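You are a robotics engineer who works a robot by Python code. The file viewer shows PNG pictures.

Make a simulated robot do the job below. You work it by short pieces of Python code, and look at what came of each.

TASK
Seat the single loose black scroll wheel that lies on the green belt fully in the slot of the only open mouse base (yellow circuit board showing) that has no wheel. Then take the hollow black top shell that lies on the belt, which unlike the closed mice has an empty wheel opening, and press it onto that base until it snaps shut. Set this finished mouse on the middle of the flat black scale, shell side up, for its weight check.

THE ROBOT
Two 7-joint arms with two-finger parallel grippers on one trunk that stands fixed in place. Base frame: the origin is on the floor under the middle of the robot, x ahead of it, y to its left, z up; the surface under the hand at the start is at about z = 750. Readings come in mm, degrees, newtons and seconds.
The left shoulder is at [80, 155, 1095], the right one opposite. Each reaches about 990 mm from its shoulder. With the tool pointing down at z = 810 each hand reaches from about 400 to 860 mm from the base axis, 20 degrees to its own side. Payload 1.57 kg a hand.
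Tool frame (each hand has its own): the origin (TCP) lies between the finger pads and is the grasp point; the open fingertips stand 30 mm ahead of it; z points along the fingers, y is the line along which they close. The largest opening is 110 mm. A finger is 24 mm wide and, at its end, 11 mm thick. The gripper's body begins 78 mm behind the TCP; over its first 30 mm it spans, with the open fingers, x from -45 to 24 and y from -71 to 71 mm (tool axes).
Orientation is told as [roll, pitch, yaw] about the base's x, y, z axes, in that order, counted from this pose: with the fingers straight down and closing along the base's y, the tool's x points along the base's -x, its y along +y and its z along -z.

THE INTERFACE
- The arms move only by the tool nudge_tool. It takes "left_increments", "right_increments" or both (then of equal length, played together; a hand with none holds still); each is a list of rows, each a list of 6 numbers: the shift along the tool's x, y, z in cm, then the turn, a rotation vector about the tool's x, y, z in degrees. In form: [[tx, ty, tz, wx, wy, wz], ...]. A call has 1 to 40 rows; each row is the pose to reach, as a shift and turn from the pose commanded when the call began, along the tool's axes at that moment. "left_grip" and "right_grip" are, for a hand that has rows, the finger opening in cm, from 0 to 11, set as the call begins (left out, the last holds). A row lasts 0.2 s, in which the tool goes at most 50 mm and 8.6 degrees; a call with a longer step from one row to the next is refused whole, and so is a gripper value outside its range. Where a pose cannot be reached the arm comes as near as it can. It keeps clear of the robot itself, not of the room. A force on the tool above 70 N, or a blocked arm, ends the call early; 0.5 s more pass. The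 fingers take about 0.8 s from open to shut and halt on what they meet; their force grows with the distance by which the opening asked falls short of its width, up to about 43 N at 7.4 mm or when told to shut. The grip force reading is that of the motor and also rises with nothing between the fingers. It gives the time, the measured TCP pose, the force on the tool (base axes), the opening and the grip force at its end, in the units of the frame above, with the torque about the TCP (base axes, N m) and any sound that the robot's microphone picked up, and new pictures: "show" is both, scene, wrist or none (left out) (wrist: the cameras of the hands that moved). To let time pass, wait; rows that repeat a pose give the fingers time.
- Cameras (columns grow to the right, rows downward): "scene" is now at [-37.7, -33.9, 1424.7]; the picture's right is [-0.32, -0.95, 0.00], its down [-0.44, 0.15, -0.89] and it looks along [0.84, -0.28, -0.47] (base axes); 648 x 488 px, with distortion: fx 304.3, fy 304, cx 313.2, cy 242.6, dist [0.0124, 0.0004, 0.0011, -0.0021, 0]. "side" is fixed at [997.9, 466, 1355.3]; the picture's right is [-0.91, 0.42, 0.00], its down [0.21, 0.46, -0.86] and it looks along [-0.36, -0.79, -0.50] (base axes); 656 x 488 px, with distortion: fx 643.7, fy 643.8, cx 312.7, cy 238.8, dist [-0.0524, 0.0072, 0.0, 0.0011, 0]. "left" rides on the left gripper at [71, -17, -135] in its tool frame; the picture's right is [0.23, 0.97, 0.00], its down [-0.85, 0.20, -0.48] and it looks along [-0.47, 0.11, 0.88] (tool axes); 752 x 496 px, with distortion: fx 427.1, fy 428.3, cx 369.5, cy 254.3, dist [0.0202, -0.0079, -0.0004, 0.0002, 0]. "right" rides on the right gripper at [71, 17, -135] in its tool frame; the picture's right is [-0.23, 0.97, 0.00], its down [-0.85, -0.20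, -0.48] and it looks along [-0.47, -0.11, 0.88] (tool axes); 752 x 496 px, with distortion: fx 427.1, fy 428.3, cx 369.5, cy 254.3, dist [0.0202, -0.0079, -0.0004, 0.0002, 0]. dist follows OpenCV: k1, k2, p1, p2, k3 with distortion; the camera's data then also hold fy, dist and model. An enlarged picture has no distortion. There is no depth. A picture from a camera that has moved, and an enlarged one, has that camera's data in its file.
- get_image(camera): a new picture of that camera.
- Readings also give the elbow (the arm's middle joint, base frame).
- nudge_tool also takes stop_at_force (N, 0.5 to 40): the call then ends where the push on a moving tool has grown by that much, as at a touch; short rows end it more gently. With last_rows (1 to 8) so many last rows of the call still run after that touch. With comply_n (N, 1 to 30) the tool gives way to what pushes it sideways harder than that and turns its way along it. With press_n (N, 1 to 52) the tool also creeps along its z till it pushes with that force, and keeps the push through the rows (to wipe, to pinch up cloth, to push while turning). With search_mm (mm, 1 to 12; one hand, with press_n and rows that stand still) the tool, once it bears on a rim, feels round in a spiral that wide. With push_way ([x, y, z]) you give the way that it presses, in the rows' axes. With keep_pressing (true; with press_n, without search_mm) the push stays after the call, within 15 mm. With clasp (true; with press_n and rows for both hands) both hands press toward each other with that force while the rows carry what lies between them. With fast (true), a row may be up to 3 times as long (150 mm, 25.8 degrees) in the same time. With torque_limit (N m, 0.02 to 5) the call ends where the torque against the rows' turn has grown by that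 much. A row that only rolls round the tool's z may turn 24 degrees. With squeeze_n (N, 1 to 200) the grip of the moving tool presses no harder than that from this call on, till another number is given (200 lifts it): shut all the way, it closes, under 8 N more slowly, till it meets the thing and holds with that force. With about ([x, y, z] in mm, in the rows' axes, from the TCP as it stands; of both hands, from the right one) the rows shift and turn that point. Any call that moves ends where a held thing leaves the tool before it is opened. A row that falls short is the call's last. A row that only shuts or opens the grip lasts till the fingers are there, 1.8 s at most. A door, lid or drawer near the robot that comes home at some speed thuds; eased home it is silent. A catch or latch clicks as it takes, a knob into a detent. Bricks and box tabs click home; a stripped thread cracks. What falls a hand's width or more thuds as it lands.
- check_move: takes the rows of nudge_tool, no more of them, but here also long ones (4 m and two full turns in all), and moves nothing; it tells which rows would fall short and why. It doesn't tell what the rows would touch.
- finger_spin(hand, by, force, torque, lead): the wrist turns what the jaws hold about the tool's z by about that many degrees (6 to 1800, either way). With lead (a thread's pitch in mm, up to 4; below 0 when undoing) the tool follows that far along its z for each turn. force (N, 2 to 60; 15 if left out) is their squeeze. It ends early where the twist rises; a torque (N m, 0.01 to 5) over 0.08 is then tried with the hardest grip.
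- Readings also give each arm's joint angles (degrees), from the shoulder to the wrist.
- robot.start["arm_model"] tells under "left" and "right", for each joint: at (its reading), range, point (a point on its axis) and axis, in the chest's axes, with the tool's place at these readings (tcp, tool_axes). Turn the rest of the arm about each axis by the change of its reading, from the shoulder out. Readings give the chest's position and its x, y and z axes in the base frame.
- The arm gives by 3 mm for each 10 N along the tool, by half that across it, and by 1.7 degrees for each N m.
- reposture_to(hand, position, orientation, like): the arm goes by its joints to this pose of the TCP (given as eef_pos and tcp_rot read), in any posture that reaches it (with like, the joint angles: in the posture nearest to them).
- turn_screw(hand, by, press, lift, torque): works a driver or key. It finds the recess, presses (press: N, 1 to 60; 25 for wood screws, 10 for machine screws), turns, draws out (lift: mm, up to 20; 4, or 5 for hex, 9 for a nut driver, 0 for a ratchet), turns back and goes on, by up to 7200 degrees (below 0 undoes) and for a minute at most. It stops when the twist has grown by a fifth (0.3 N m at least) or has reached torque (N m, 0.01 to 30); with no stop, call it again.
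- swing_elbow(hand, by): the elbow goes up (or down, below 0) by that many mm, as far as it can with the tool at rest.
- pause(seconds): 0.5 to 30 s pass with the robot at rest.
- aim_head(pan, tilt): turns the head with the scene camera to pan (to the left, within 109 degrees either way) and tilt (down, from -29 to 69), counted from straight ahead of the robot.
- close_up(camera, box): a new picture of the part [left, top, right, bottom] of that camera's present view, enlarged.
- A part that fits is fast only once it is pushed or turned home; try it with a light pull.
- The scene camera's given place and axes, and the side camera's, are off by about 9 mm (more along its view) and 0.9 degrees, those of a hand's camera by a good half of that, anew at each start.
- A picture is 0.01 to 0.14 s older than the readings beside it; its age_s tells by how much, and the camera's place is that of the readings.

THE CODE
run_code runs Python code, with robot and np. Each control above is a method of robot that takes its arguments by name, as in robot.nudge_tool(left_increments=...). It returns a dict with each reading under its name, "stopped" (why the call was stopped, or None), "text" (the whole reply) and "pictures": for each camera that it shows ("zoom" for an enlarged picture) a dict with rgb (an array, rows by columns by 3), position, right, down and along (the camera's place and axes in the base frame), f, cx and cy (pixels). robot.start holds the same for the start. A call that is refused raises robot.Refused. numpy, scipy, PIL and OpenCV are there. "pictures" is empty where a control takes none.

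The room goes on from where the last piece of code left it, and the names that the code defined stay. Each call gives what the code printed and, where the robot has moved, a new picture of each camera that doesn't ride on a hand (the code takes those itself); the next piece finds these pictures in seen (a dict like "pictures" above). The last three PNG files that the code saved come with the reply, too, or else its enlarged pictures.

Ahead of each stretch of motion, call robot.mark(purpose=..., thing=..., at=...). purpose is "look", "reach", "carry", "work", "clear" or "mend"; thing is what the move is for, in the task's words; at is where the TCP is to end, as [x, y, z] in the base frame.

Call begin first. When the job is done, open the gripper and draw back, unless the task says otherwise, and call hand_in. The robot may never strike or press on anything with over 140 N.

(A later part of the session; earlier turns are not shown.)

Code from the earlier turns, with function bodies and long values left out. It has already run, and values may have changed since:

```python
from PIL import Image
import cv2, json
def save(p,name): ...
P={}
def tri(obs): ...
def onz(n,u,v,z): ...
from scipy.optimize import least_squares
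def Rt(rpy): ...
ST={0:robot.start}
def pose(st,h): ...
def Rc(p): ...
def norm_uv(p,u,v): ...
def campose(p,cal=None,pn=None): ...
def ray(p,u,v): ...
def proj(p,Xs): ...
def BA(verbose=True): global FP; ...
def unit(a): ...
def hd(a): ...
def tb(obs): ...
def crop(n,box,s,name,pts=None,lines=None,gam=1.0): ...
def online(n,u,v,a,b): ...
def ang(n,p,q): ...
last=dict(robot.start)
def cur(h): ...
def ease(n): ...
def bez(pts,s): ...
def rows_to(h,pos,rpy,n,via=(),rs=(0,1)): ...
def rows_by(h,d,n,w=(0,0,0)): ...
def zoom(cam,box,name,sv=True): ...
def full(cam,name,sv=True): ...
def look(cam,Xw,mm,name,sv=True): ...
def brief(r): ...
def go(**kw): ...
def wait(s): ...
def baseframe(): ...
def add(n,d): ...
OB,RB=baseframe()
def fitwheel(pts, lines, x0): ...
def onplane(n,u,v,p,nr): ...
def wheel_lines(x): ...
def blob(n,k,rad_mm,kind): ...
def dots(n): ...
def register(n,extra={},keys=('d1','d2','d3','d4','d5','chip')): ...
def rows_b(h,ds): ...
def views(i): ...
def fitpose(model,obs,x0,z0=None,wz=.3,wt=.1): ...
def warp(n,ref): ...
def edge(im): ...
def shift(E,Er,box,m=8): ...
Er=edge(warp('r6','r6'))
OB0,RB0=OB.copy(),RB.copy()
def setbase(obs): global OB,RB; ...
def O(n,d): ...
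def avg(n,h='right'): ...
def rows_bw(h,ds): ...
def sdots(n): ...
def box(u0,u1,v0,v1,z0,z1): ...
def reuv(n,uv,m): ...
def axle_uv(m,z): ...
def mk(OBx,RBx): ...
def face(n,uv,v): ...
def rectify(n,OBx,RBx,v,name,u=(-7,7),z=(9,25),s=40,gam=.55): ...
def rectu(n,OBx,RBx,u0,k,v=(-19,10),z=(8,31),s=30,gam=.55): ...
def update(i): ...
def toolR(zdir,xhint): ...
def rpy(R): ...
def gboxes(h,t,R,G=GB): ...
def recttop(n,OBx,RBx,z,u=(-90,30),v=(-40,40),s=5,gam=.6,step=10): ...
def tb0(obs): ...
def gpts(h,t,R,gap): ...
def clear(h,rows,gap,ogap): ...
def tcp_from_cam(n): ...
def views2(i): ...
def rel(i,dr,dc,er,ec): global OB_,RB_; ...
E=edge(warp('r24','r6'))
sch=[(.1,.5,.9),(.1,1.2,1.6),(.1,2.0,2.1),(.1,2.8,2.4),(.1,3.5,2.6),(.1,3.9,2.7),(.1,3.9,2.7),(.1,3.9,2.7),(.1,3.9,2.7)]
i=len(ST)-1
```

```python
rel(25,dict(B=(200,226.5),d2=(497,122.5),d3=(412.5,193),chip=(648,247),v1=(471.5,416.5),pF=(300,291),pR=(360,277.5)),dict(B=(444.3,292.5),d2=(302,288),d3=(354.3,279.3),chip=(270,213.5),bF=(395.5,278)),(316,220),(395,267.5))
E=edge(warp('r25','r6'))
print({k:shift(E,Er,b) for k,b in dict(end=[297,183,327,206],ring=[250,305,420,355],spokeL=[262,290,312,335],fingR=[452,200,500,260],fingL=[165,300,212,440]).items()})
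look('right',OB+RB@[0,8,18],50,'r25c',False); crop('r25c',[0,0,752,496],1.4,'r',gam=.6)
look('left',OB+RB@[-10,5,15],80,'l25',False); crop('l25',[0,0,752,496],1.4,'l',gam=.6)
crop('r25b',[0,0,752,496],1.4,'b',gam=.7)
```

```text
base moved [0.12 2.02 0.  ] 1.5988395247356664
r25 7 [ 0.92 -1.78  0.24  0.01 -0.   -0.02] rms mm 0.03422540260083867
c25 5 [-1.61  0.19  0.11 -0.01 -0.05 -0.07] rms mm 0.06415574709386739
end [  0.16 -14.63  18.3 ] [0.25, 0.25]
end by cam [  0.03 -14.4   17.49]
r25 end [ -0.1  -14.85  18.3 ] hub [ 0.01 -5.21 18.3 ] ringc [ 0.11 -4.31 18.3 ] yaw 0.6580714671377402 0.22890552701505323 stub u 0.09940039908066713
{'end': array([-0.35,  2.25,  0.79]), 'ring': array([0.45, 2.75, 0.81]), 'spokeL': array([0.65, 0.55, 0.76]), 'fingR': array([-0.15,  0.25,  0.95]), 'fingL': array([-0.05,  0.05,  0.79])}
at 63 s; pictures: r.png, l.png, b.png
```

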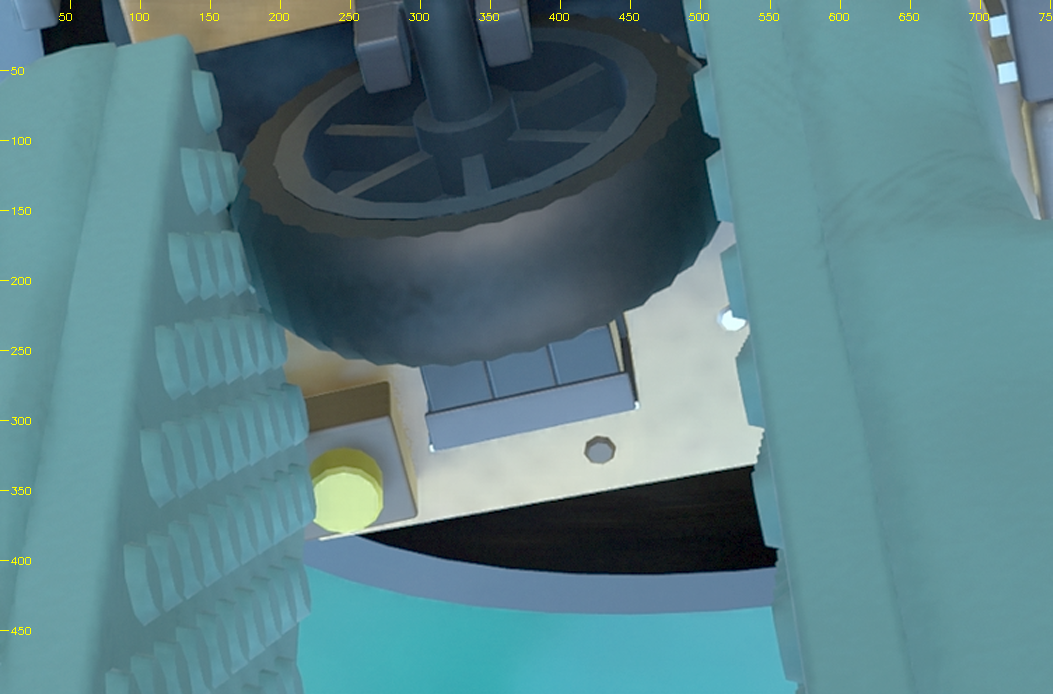

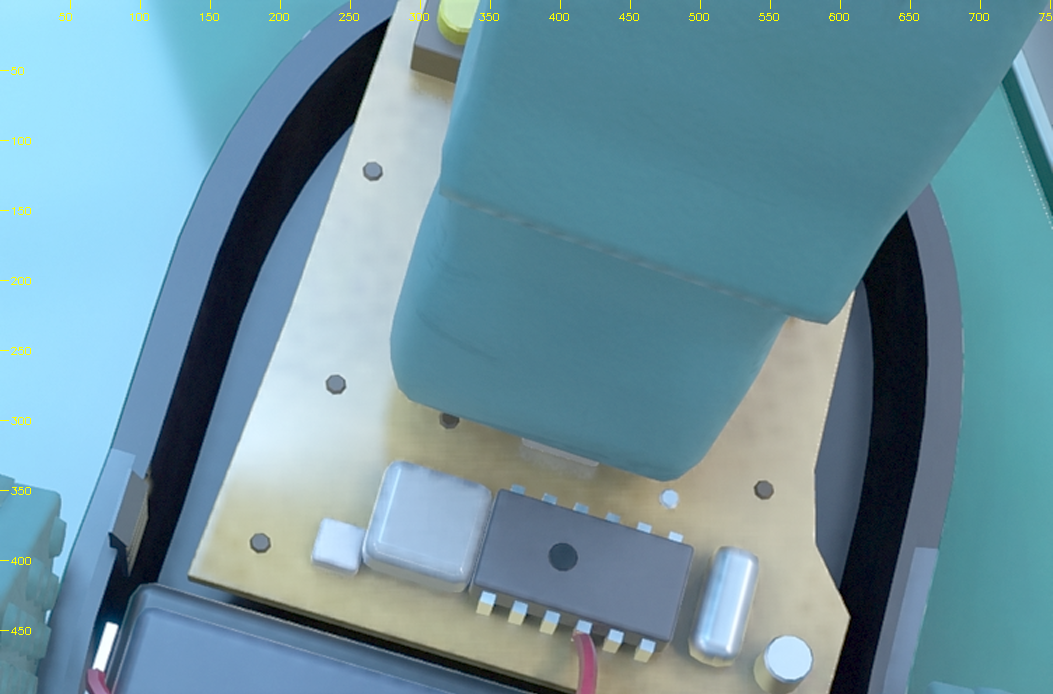

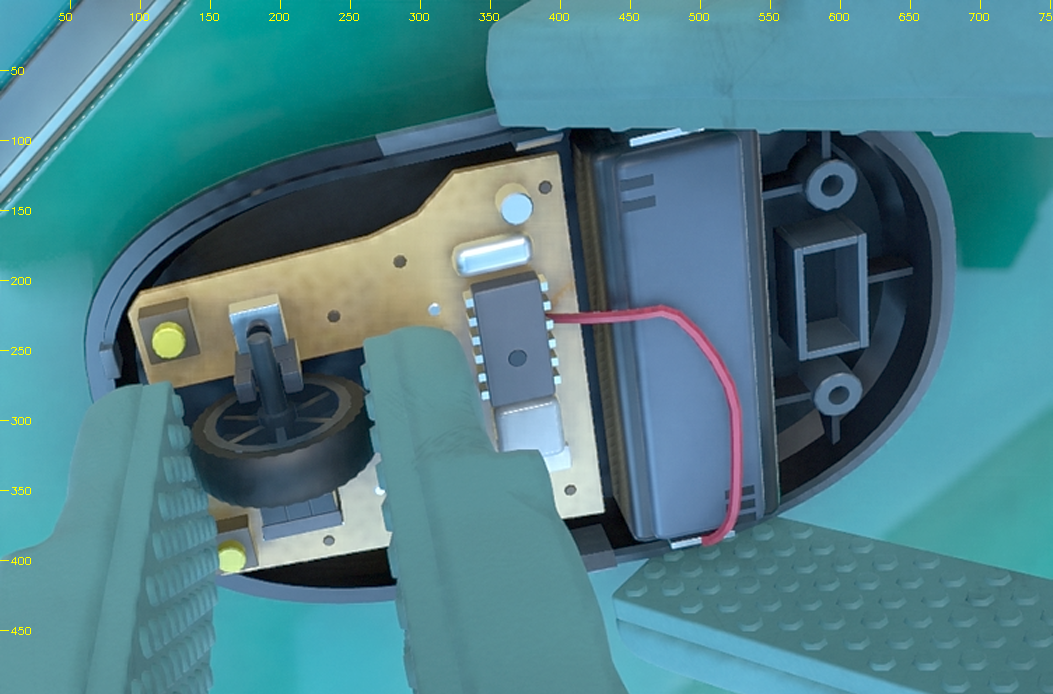

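```python
from scipy.ndimage import map_coordinates,gaussian_filter1d
def ringview(n,c,a,R_=13,s=22,gam=.5):
    e1=unit(np.cross(a,[0,0,1])); e2=np.cross(e1,a)
    xx,yy=np.meshgrid(np.arange(-R_,R_,1/s),np.arange(R_,-R_,-1/s))
    q=proj(P[n],c+xx.reshape(-1,1)*e1+yy.reshape(-1,1)*e2).astype(np.float32)
    im=cv2.remap(np.asarray(P[n]['rgb']).astype(np.uint8),q[:,0].reshape(xx.shape),q[:,1].reshape(xx.shape),cv2.INTER_CUBIC)
    im=np.clip(255*(im/140.)**gam,0,255).astype(np.uint8)
    for t in np.linspace(0,2*np.pi,73):
        for r_ in (7.55,9.05): cv2.circle(im,(int(round((R_+r_*np.cos(t))*s)),int(round((R_-r_*np.sin(t))*s))),1,(255,0,0),-1)
    return im
def ringfit(n,c,a,angs):
    im=np.sqrt(np.asarray(P[n]['rgb']).astype(float)); pts=[]
    for it in range(3):
        e1=unit(np.cross(a,[0,0,1])); e2=np.cross(e1,a); pts=[]
        for t in np.radians(angs):
            for j,r0 in enumerate((7.55,9.05)):
                w=.7 if it==0 else .45; rs=np.linspace(r0-w-.3,r0+w+.3,61); q=proj(P[n],c+rs[:,None]*(np.cos(t)*e1+np.sin(t)*e2))
                g=sum(gaussian_filter1d(map_coordinates(im[...,k],[q[:,1],q[:,0]],order=1),3,order=1)**2 for k in range(3)); k=10+np.argmax(g[10:-10]); pts.append((j,q[k]))
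        rays=[(j,*ray(P[n],*q)) for j,q in pts]; c0,a0=c.copy(),a.copy()
        def mkp(x): return c0+e1*x[0]+e2*x[1],unit(a0+e1*np.radians(x[2])+e2*np.radians(x[3]))
        def f(x):
            cc,aa=mkp(x); return np.array([np.linalg.norm(o+d*((cc-o)@aa)/(d@aa)-cc)-x[4+j] for j,o,d in rays])
        s=least_squares(f,[0,0,0,0,7.55,9.05],loss='cauchy',f_scale=.07); c,a=mkp(s.x)
    print(n,'tilt',np.degrees(np.arcsin(a[2])).round(2),'heading',(hd(a)-90).round(2),'radii',s.x[4:],'mad',np.median(abs(s.fun)).round(3))
    return c,a
ims=[]
full_=np.arange(0,360,5); part=np.r_[np.arange(-50,230,4)]
def ah(h): return np.array([np.cos(np.radians(h)),np.sin(np.radians(h)),0])
for n,uv,z,h,an in [('rw2',(374.5,215.5),760.6,54.4,full_),('rc5',(392,217.5),OB0[2]+39,-46.6,full_),('r11',(348.5,226),OB0[2]+18.4,-46.6,part),('r17',reuv('r11',(348.5,226),'r17'),OB0[2]+18.4,-43.5,part),('r18',reuv('r11',(348.5,226),'r18'),OB0[2]+18.3,-39.3,part),('r25',reuv('r11',(348.5,226),'r25'),OB0[2]+18.3,-34,part),('r25c',reuv('r11',(348.5,226),'r25c'),OB0[2]+18.3,-34,part)]:
    c_,a_=ringfit(n,onz(n,*uv,z),ah(h),an); ims.append(ringview(n,c_,a_))
Image.fromarray(np.vstack([np.hstack(ims[:2]),np.hstack([ims[2],ims[6]])])).save('a.png')
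```

```text
rw2 tilt -0.01 heading -35.5 radii [7.61 8.99] mad 0.033
rc5 tilt -0.17 heading -136.64 radii [7.59 8.97] mad 0.028
r11 tilt -1.62 heading -136.51 radii [7.61 9.  ] mad 0.021
r17 tilt 1.44 heading -133.11 radii [7.63 9.01] mad 0.031
r18 tilt 1.31 heading -128.79 radii [7.63 9.02] mad 0.032
r25 tilt 0.67 heading -123.31 radii [7.59 8.97] mad 0.035
r25c tilt 0.64 heading -123.31 radii [7.59 8.96] mad 0.032
at 63 s; pictures: a.png
```

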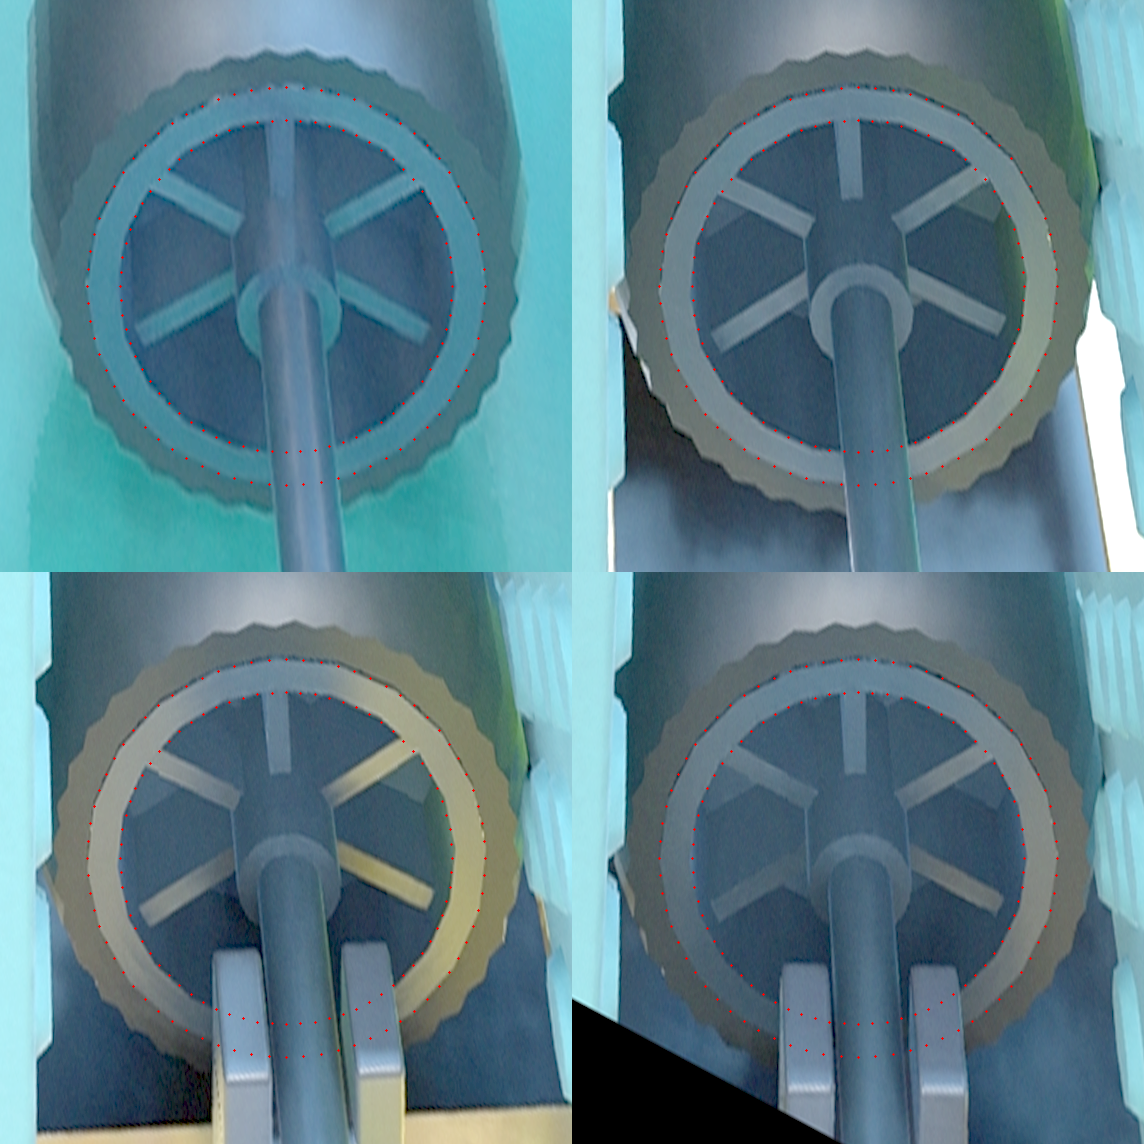

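```python
sch=[(.1,-1.0,.25,0,-.2),(.2,-2.2,.55,-.3,-.45),(.3,-3.2,.85,-.8,-.7),(.4,-3.8,1.05,-1.4,-.8),(.4,-4.0,1.1,-1.8,-.8),(.4,-4.0,1.1,-1.8,-.8),(.4,-4.0,1.1,-1.8,-.8),(.4,-4.0,1.1,-1.8,-.8)]
r=go(right_increments=rows_bw('right',[[u,v,z,0,th,y] for u,v,z,th,y in sch]),about=[2,0,27.3])
i=len(ST)-1; print(i,np.array(last['right_mean force'])@RB,np.array(last['left_mean force'])@RB)
views2(i)
```

```text
time: 64.7
left_eef_pos: [689.2, -156.1, 781.1]
left_tcp_rot: [-0.4, 40.0, 60.7]
left_ft_force: [2.4, -1.2, 0.2]
left_mean force: [2.4, -0.84, 0.11]
left_torque: [-0.01, -0.02, 0.21]
left_finger_gap: 63.6
left_grasp_force: 19.2
left_joint angles: [-10.8, 81.1, 4.7, 44.8, 26.4, 69.8, 61.6]
right_eef_pos: [657.0, -207.8, 795.0]
right_tcp_rot: [0.5, -3.1, -34.0]
right_ft_force: [-1.7, 2.0, -0.2]
right_mean force: [-2.44, 0.8, -0.54]
right_torque: [0.02, 0.08, -0.01]
right_finger_gap: 22.0
right_grasp_force: 12.5
right_joint angles: [-4.6, 52.3, -14.9, 93.3, 2.9, 31.5, 27.1]
right joints allow a turn about the tool's z of: [180.0, -250.0]
26 [ 0.68 -2.48 -0.54] [-0.62  2.47  0.11]
at 65 s; pictures: scene, side, a.png, r.png
```

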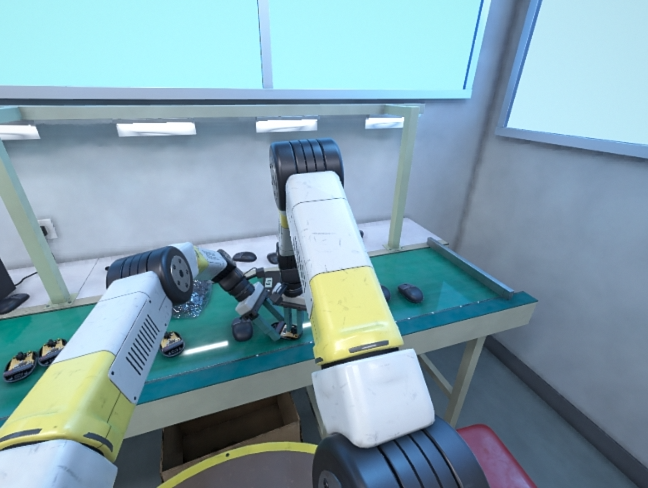

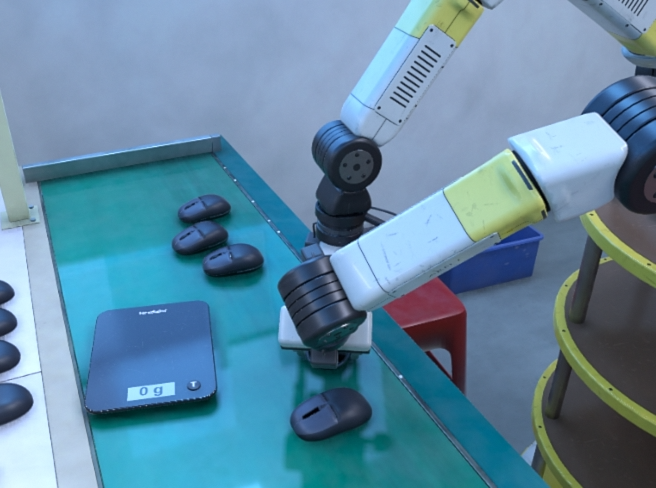

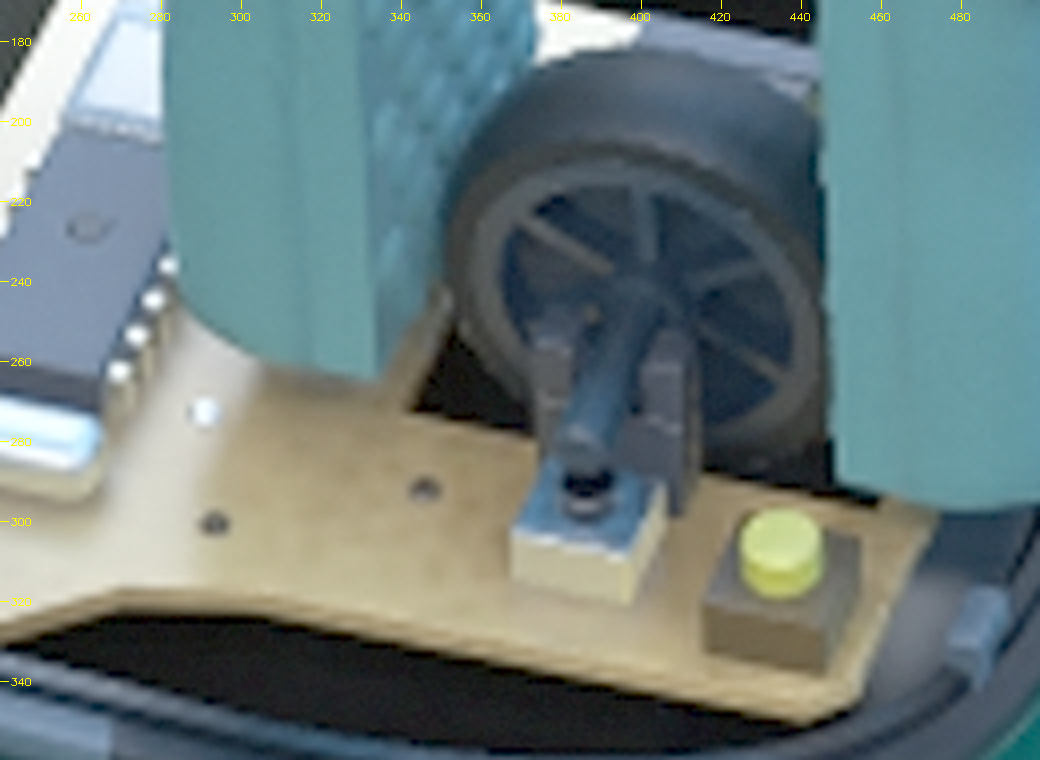

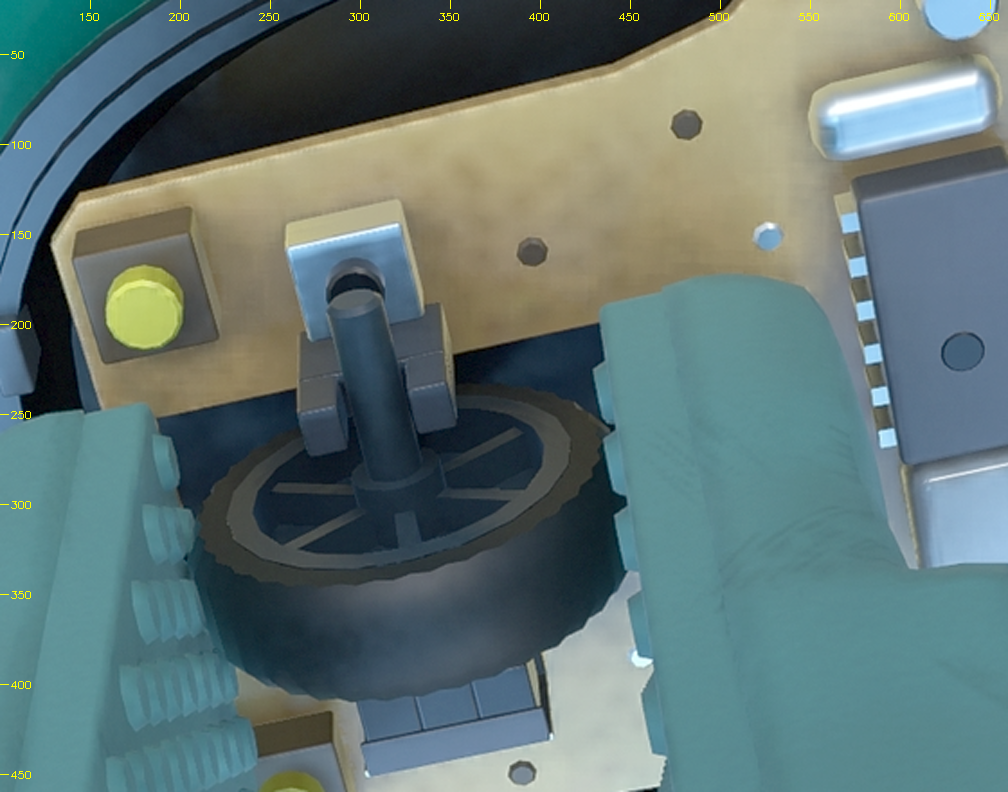

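```python
rel(26,dict(B=(180,194),d2=(481.5,88.5),d3=(395.5,159.5),chip=(634.5,215),d1=(390,449),pF=(280,258.5),pR=(341,245.5)),dict(B=(435.3,305),d2=(293.5,300.5),d3=(346,292),chip=(261.7,226.5),bF=(386.5,290)),(297.5,187),(385.8,279))
def wheelpose(i,e_z):
    n=f'r{i}'; c_,a_=ringfit(n,onz(n,*reuv('r11',(348.5,226),n),OB[2]+e_z),RB[:,1].copy(),part); return (c_-OB)@RB,a_@RB
print(wheelpose(26,18.5))
print('front corner',tb([('r26',185,243),('c26',448.5,290)]),'rear corner',tb([('r26',433,189),('c26',334,265)]))
print('front corner25',tb([('r25',203,276),('c25',457.5,278)]),'rear corner',tb([('r25',450,222),('c25',343,252)]))
t,R=cur('right'); print(RB.T@R)
look('right',OB+RB@[8,10,16],40,'r26c',False); crop('r26c',[100,0,652,496],1.6,'r',gam=.6)
look('left',OB+RB@[8,13,16],45,'l26',False); crop('l26',[100,0,652,496],1.6,'l',gam=.6)
look('scene',OB+RB@[10,5,16],90,'c26c',False); crop('c26c',[100,80,548,400],2,'s',gam=.6)
```

```text
base moved [ 0.4  -1.35  0.  ] -0.22768308636538848
r26 7 [ 1.71 -1.72  0.65  0.01  0.01  0.  ] rms mm 0.041170470389063685
c26 5 [-1.    0.34 -0.01 -0.01 -0.04  0.11] rms mm 0.05214134378106433
end [  0.04 -14.73  18.57] [0.32, 0.32]
end by cam [ -0.12 -14.58  17.78]
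r26 end [ -0.27 -15.03  18.57] hub [-0.08 -5.34 18.57] ringc [ 0.04 -4.44 18.57] yaw 1.128071387224932 -0.2180512868061887 stub u 0.007437590050348775
r26 tilt 1.11 heading -123.9 radii [7.6  8.98] mad 0.026
(array([ 0.07, -4.54, 17.96]), array([0.  , 1.  , 0.02]))
front corner (array([ 11.55, -10.27,  14.9 ]), [0.04, 0.04]) rear corner (array([-11.83, -10.46,  15.45]), [0.03, 0.03])
front corner25 (array([11.27, -8.9 , 14.79]), [0.03, 0.03]) rear corner (array([-12.13,  -9.17,  15.6 ]), [0.04, 0.04])
[[-0.01 -1.   -0.01]
 [-1.    0.    0.05]
 [-0.05  0.01 -1.  ]]
at 65 s; pictures: r.png, l.png, s.png
```

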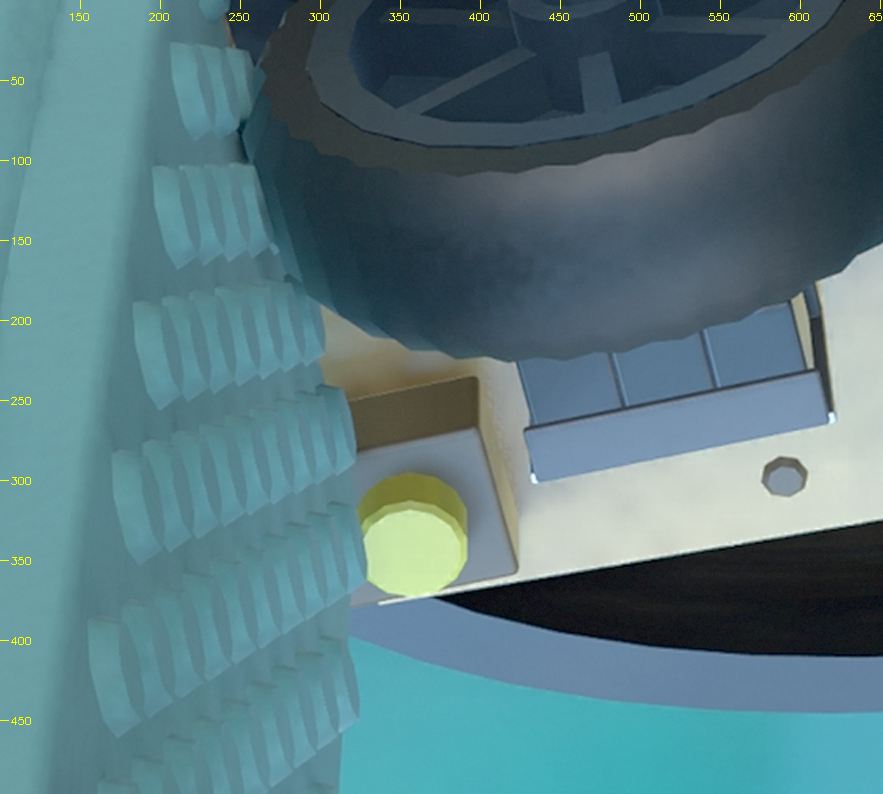

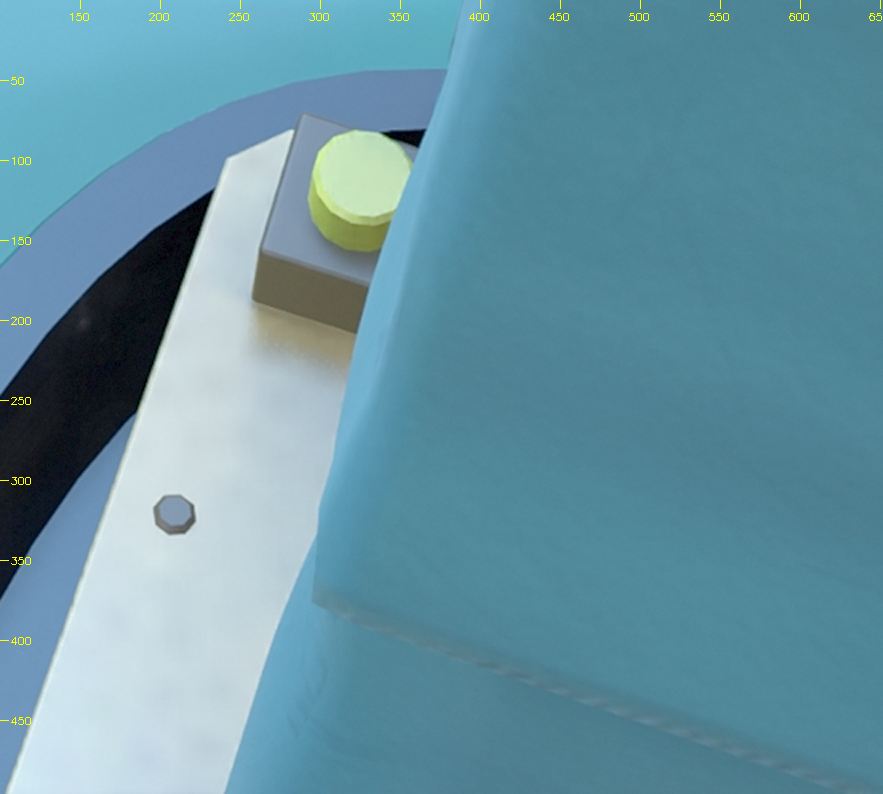

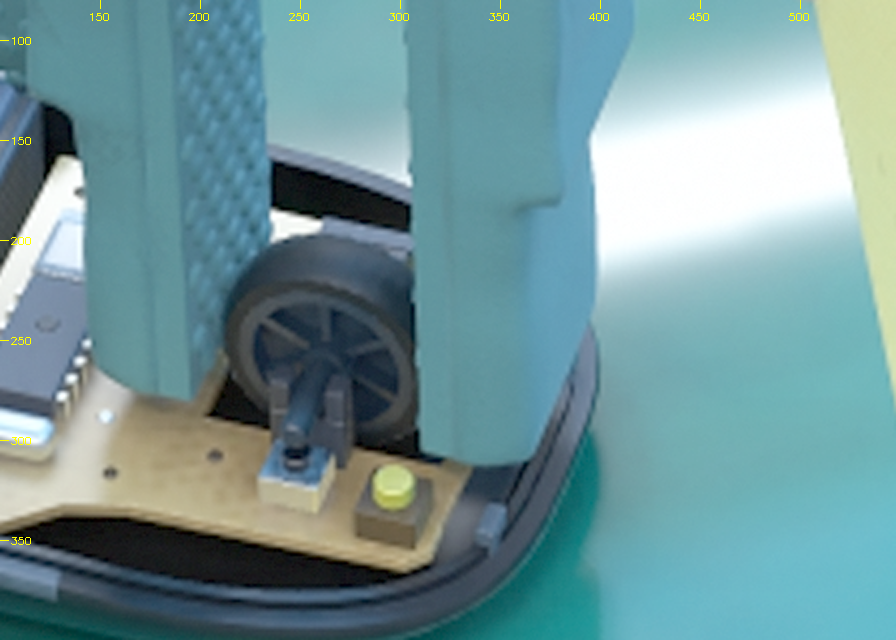

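```python
a=np.array([0.1,0.5,-0.15,4.5,0.7,0])
r=go(right_increments=rows_bw('right',[a*s for s in ease(6)]+[a,a,a]),about=[2.2,0,27.3])
i=len(ST)-1; print(i,np.array(last['right_mean force'])@RB,np.array(last['left_mean force'])@RB)
views2(i)
print(wheelpose(i,18.5))
```

```text
time: 66.6
left_eef_pos: [689.3, -156.5, 780.9]
left_tcp_rot: [-0.4, 40.0, 60.8]
left_ft_force: [2.9, -1.9, 0.1]
left_mean force: [2.94, -2.16, 0.0]
left_torque: [-0.01, -0.03, 0.23]
left_finger_gap: 63.6
left_grasp_force: 19.3
left_joint angles: [-10.9, 81.1, 4.7, 44.9, 26.5, 69.6, 61.7]
right_eef_pos: [655.9, -207.5, 796.0]
right_tcp_rot: [1.2, -7.5, -33.9]
right_ft_force: [-4.3, 2.5, 0.4]
right_mean force: [-2.88, 1.94, -0.68]
right_torque: [0.08, 0.07, 0.0]
right_finger_gap: 22.0
right_grasp_force: 11.9
right_joint angles: [-6.7, 51.1, -16.6, 97.6, 2.3, 24.6, 28.4]
right joints allow a turn about the tool's z of: [190.0, -250.0]
27 [-0.02 -3.47 -0.68] [0.17 3.64 0.  ]
c27 d5 [339.38 182.25] off mm [1.57 1.37]
r27 tilt 1.46 heading -124.0 radii [7.63 9.02] mad 0.028
(array([ 3.95, -2.65, 18.05]), array([0.01, 1.  , 0.03]))
at 67 s; pictures: scene, side, a.png, r.png
```

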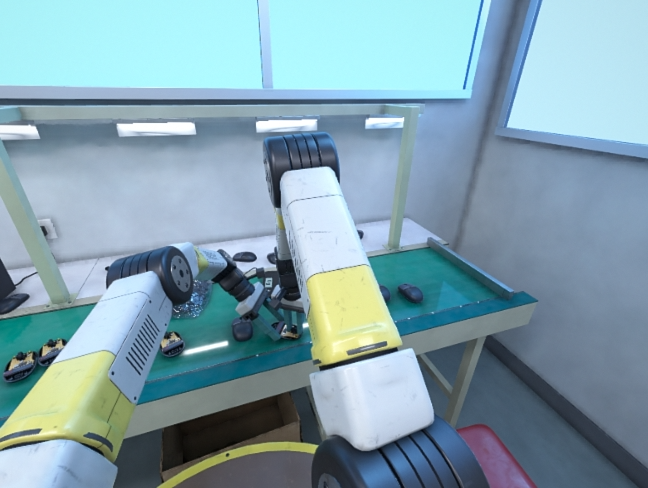

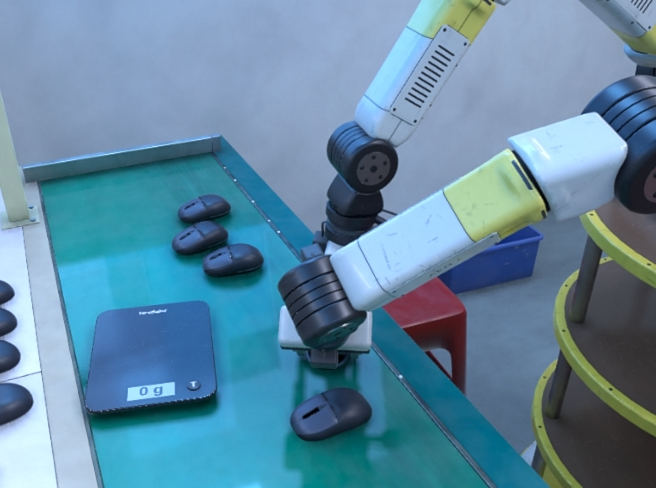

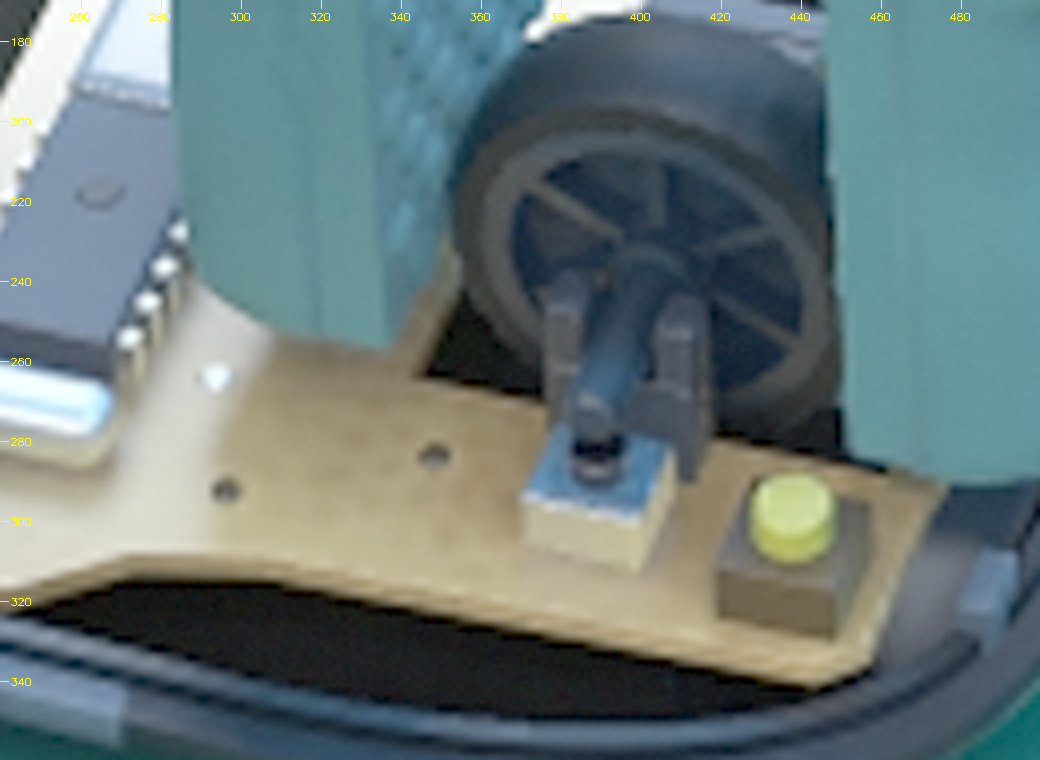

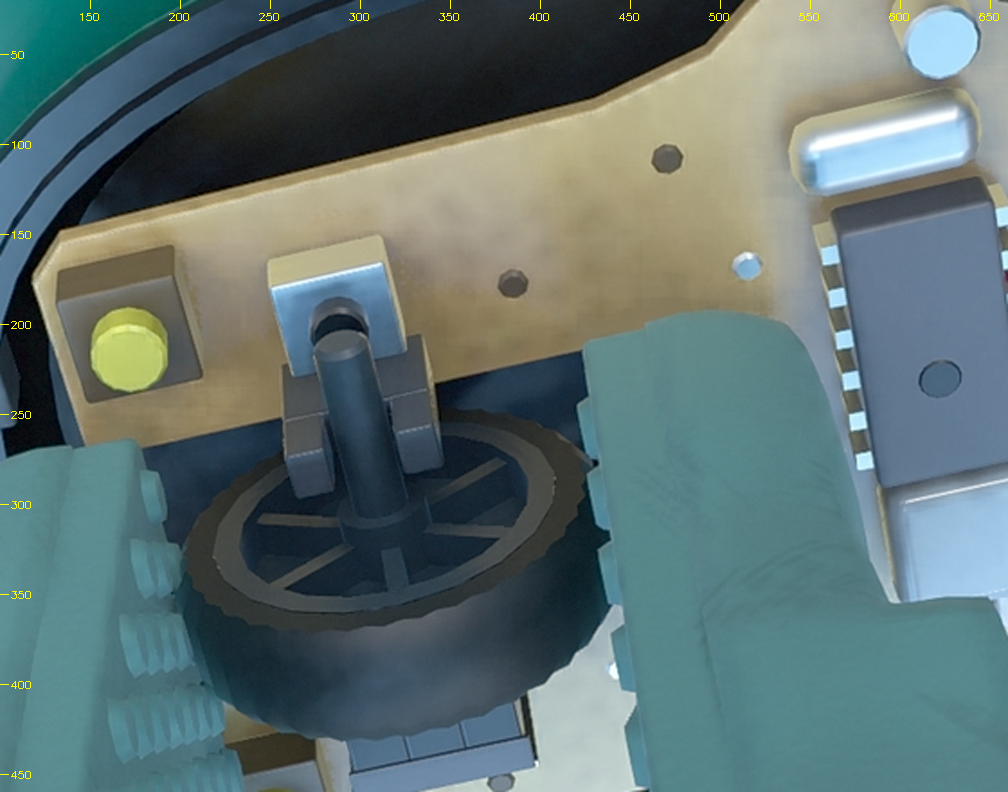

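```python
rel(27,dict(B=(172,217.5),d2=(470.5,108),d3=(384.5,177),chip=(622,230),d1=(378.5,454),pF=(272,282.5),pR=(333,268)),dict(B=(438,296),d2=(296.3,292),d3=(348.7,283.3),chip=(264.7,217.5),bF=(389.5,281)),(289.5,211),(388.5,271))
sch=[(0,.5,.15),(0,1.2,.35),(0,2.0,.6),(0,2.8,.85),(0,3.5,1.05),(0,4.1,1.2),(0,4.3,1.3),(0,4.3,1.3),(0,4.3,1.3),(0,4.3,1.3)]
r=go(right_increments=rows_bw('right',[[u,v,0.08*v,0,0,y] for u,v,y in sch]),about=[2.2,0,27.3],stop_at_force=9)
i=len(ST)-1; print(i,np.array(last['right_mean force'])@RB,np.array(last['left_mean force'])@RB)
views2(i)
print(wheelpose(i,18.5))
```

```text
base moved [0.33 0.39 0.  ] 0.11747521903814118
r27 7 [ 3.09 -2.06  0.03  0.02  0.02 -0.  ] rms mm 0.03975561582284244
c27 5 [-1.04  0.29 -0.02 -0.01 -0.05  0.07] rms mm 0.04990726472315434
end [ -0.   -14.6   18.21] [0.28, 0.28]
end by cam [ -0.14 -14.19  16.37]
r27 end [ -0.37 -15.29  18.21] hub [-0.11 -5.26 18.21] ringc [ 0.01 -4.32 18.21] yaw 1.498162284522714 0.2697547971768238 stub u 0.06085867177873104
time: 68.8
left_eef_pos: [690.7, -155.1, 781.4]
left_tcp_rot: [-0.5, 39.9, 60.8]
left_ft_force: [5.2, -1.1, 0.6]
left_mean force: [4.35, -0.95, 0.08]
left_torque: [0.02, -0.06, 0.25]
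left_finger_gap: 63.4
left_grasp_force: 17.8
left_joint angles: [-10.8, 81.1, 4.6, 44.9, 26.4, 69.6, 61.7]
right_eef_pos: [658.4, -210.4, 795.7]
right_tcp_rot: [1.1, -7.4, -33.2]
right_ft_force: [-4.6, 0.3, -0.2]
right_mean force: [-4.45, 0.59, 0.14]
right_torque: [0.03, 0.09, 0.04]
right_finger_gap: 22.0
right_grasp_force: 11.5
right_joint angles: [-6.2, 51.2, -16.2, 97.1, 2.0, 24.8, 27.5]
right joints allow a turn about the tool's z of: [190.0, -250.0]
28 [ 1.97 -4.03  0.14] [-1.61  4.15  0.08]
r28 chip [660.54 190.93] off mm [ 0.19 -1.37]
r28 tilt -3.53 heading -121.77 radii [7.7  9.07] mad 0.118
(array([ 4.02,  1.51, 18.02]), array([-0.03,  1.  , -0.06]))
at 69 s; pictures: scene, side, a.png, r.png
```

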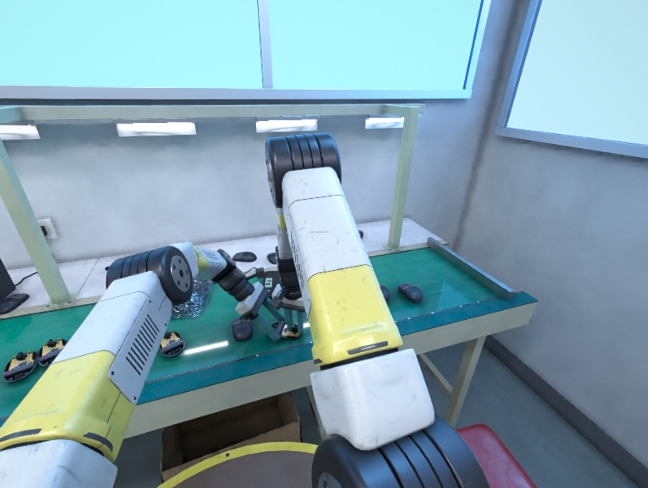

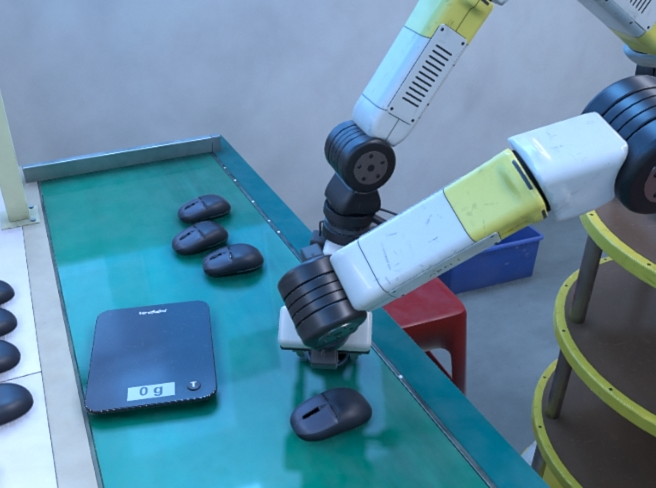

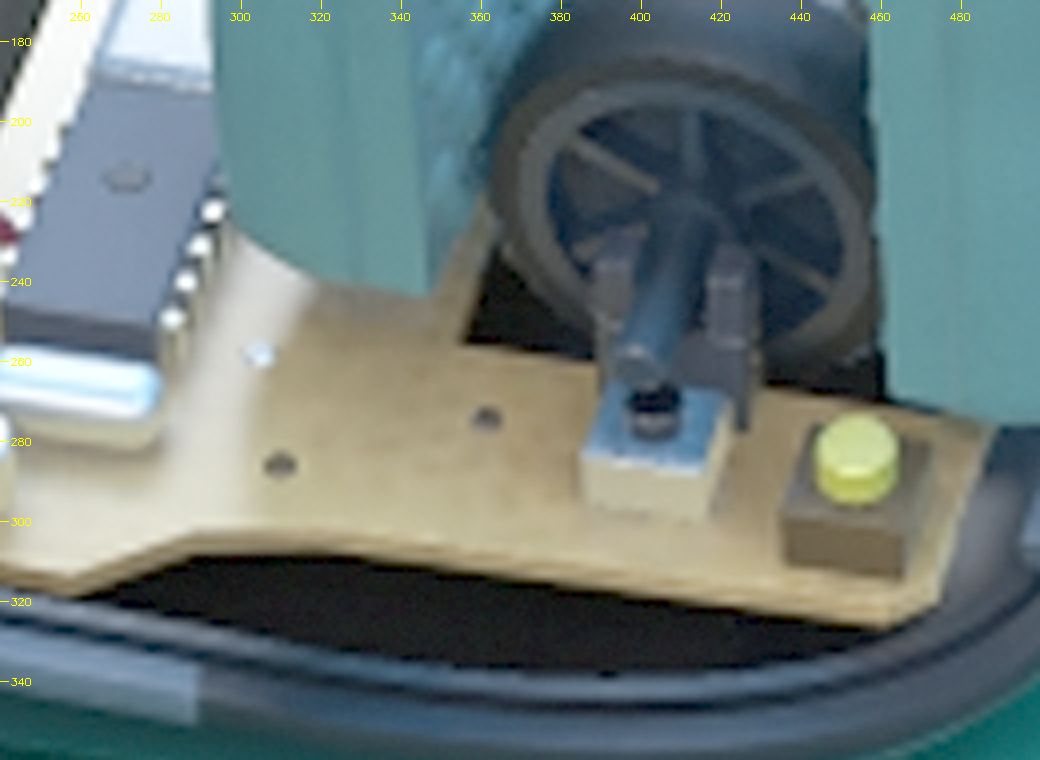

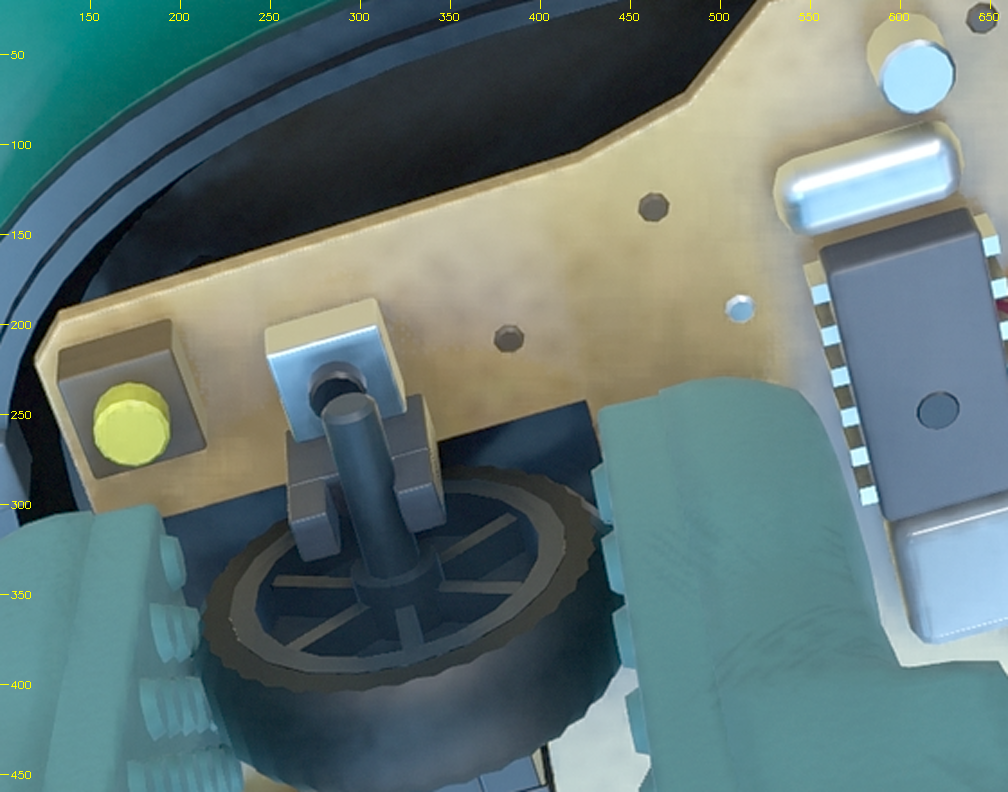

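```python
rel(28,dict(B=(173.5,259),d2=(463,134.5),d3=(382.5,207.5),chip=(621,247.5),d7=(646,29.5),pF=(275,317),pR=(334.5,300)),dict(B=(454,281.5),d2=(310,286),d3=(361.5,274.3),chip=(271.7,213.5),bF=(403.5,269.5)),(293,245),(400.5,260.5))
n='r28'; c_,a_=ringfit(n,onz(n,321,339,OB[2]+18.4),ah(-33),part); print((c_-OB)@RB,a_@RB)
print(OB,hd(RB[:,0]))
look('left',OB+RB@[-35,0,12],130,'l28'); crop('r28b',[0,0,752,496],1.4,'b',gam=.7)
look('scene',OB+RB@[-35,0,15],160,'c28b')
```

```text
base moved [0.71 3.58 0.  ] 4.010810911219863
r28 7 [ 2.61 -2.33 -0.08  0.02  0.02  0.01] rms mm 0.0456839875947217
c28 5 [-0.63  0.47  0.01 -0.02 -0.02  0.26] rms mm 0.05852118175507427
end [ -0.46 -14.46  17.86] [0.2, 0.2]
end by cam [ -1.04 -13.84  16.65]
r28 end [ -1.26 -14.59  17.86] hub [-0.42 -4.53 17.86] ringc [-0.24 -3.6  17.86] yaw 4.813085438052352 3.6140523432223866 stub u 0.40635207545131635
r28 tilt 1.01 heading -121.65 radii [7.58 8.96] mad 0.035
[-0.22 -4.57 18.11] [0.04 1.   0.02]
[ 660.88 -209.25  748.86] -119.56491325096333
at 69 s; pictures: l28.png, b.png, c28b.png
```

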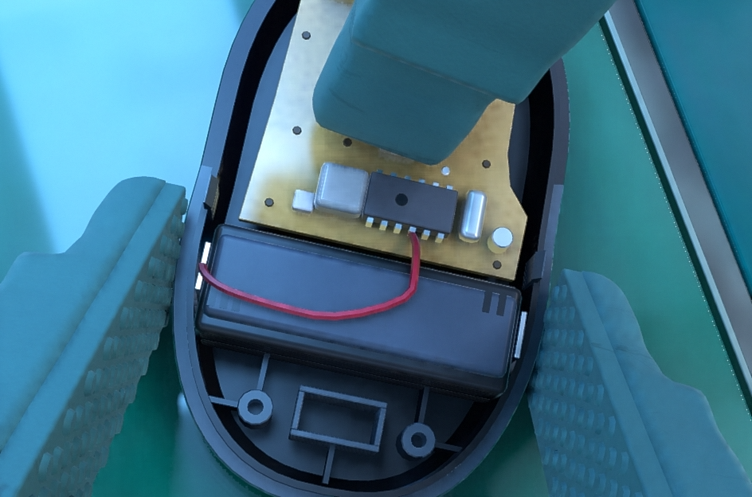

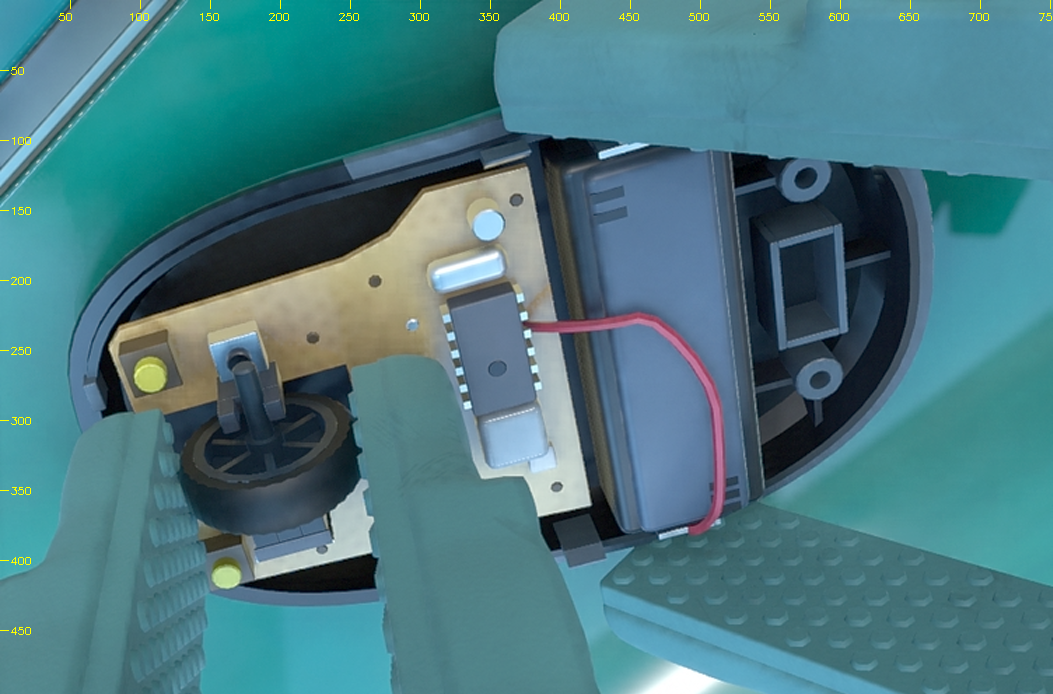

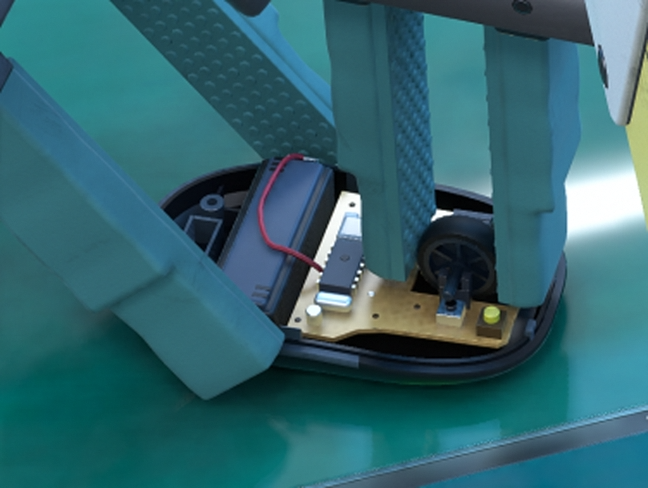

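```python
r=go(left_increments=[[0]*6]*3,left_grip=0,squeeze_n=200)
print(np.array(last['right_mean force'])@RB,np.array(last['left_mean force'])@RB)
a=np.array([0.8,0,0,0,0,2.3])
r=go(right_increments=rows_bw('right',[a*s for s in ease(3)]+[a,a]),about=[-4.8,0,27.3],right_grip=0,squeeze_n=24)
i=len(ST)-1; print(i,np.array(last['right_mean force'])@RB,np.array(last['left_mean force'])@RB)
views2(i)
```

```text
time: 69.5
left_eef_pos: [691.2, -155.3, 781.5]
left_tcp_rot: [0.1, 39.8, 61.0]
left_ft_force: [4.0, -0.2, -0.4]
left_mean force: [4.33, 0.02, -0.19]
left_torque: [0.0, -0.09, 0.19]
left_finger_gap: 63.1
left_grasp_force: 41.3
left_joint angles: [-11.0, 81.5, 4.5, 43.9, 26.3, 70.4, 62.2]
right_eef_pos: [658.7, -210.6, 795.9]
right_tcp_rot: [1.2, -7.5, -33.1]
right_ft_force: [-4.1, -0.6, 0.5]
right_mean force: [-4.25, 0.15, 0.19]
right_torque: [0.06, 0.1, 0.04]
right_finger_gap: 22.0
right_grasp_force: 12.1
right_joint angles: [-6.2, 51.1, -16.2, 97.1, 2.0, 24.8, 27.5]
left joints allow a turn about the tool's z of: [250.0, -120.0]
[ 1.97 -3.77  0.19] [-2.15  3.76 -0.19]
time: 70.6
left_eef_pos: [691.1, -155.9, 782.0]
left_tcp_rot: [0.1, 39.7, 61.3]
left_ft_force: [4.6, -1.6, 0.5]
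left_mean force: [4.02, -1.96, -0.25]
left_torque: [0.0, -0.09, 0.29]
left_finger_gap: 63.1
left_grasp_force: 41.8
left_joint angles: [-11.0, 81.3, 4.5, 44.4, 26.4, 70.0, 62.2]
right_eef_pos: [656.7, -211.2, 796.8]
right_tcp_rot: [1.2, -7.6, -30.6]
right_ft_force: [-4.4, 1.3, 1.6]
right_mean force: [-3.57, 1.72, 0.3]
right_torque: [0.07, 0.11, -0.04]
right_finger_gap: 21.6
right_grasp_force: 24.7
right_joint angles: [-5.3, 50.9, -15.3, 97.3, 1.1, 24.6, 25.4]
right joints allow a turn about the tool's z of: [190.0, -250.0]
30 [ 0.27 -3.95  0.3 ] [-0.28  4.46 -0.25]
at 71 s; pictures: scene, side, a.png, r.png
```

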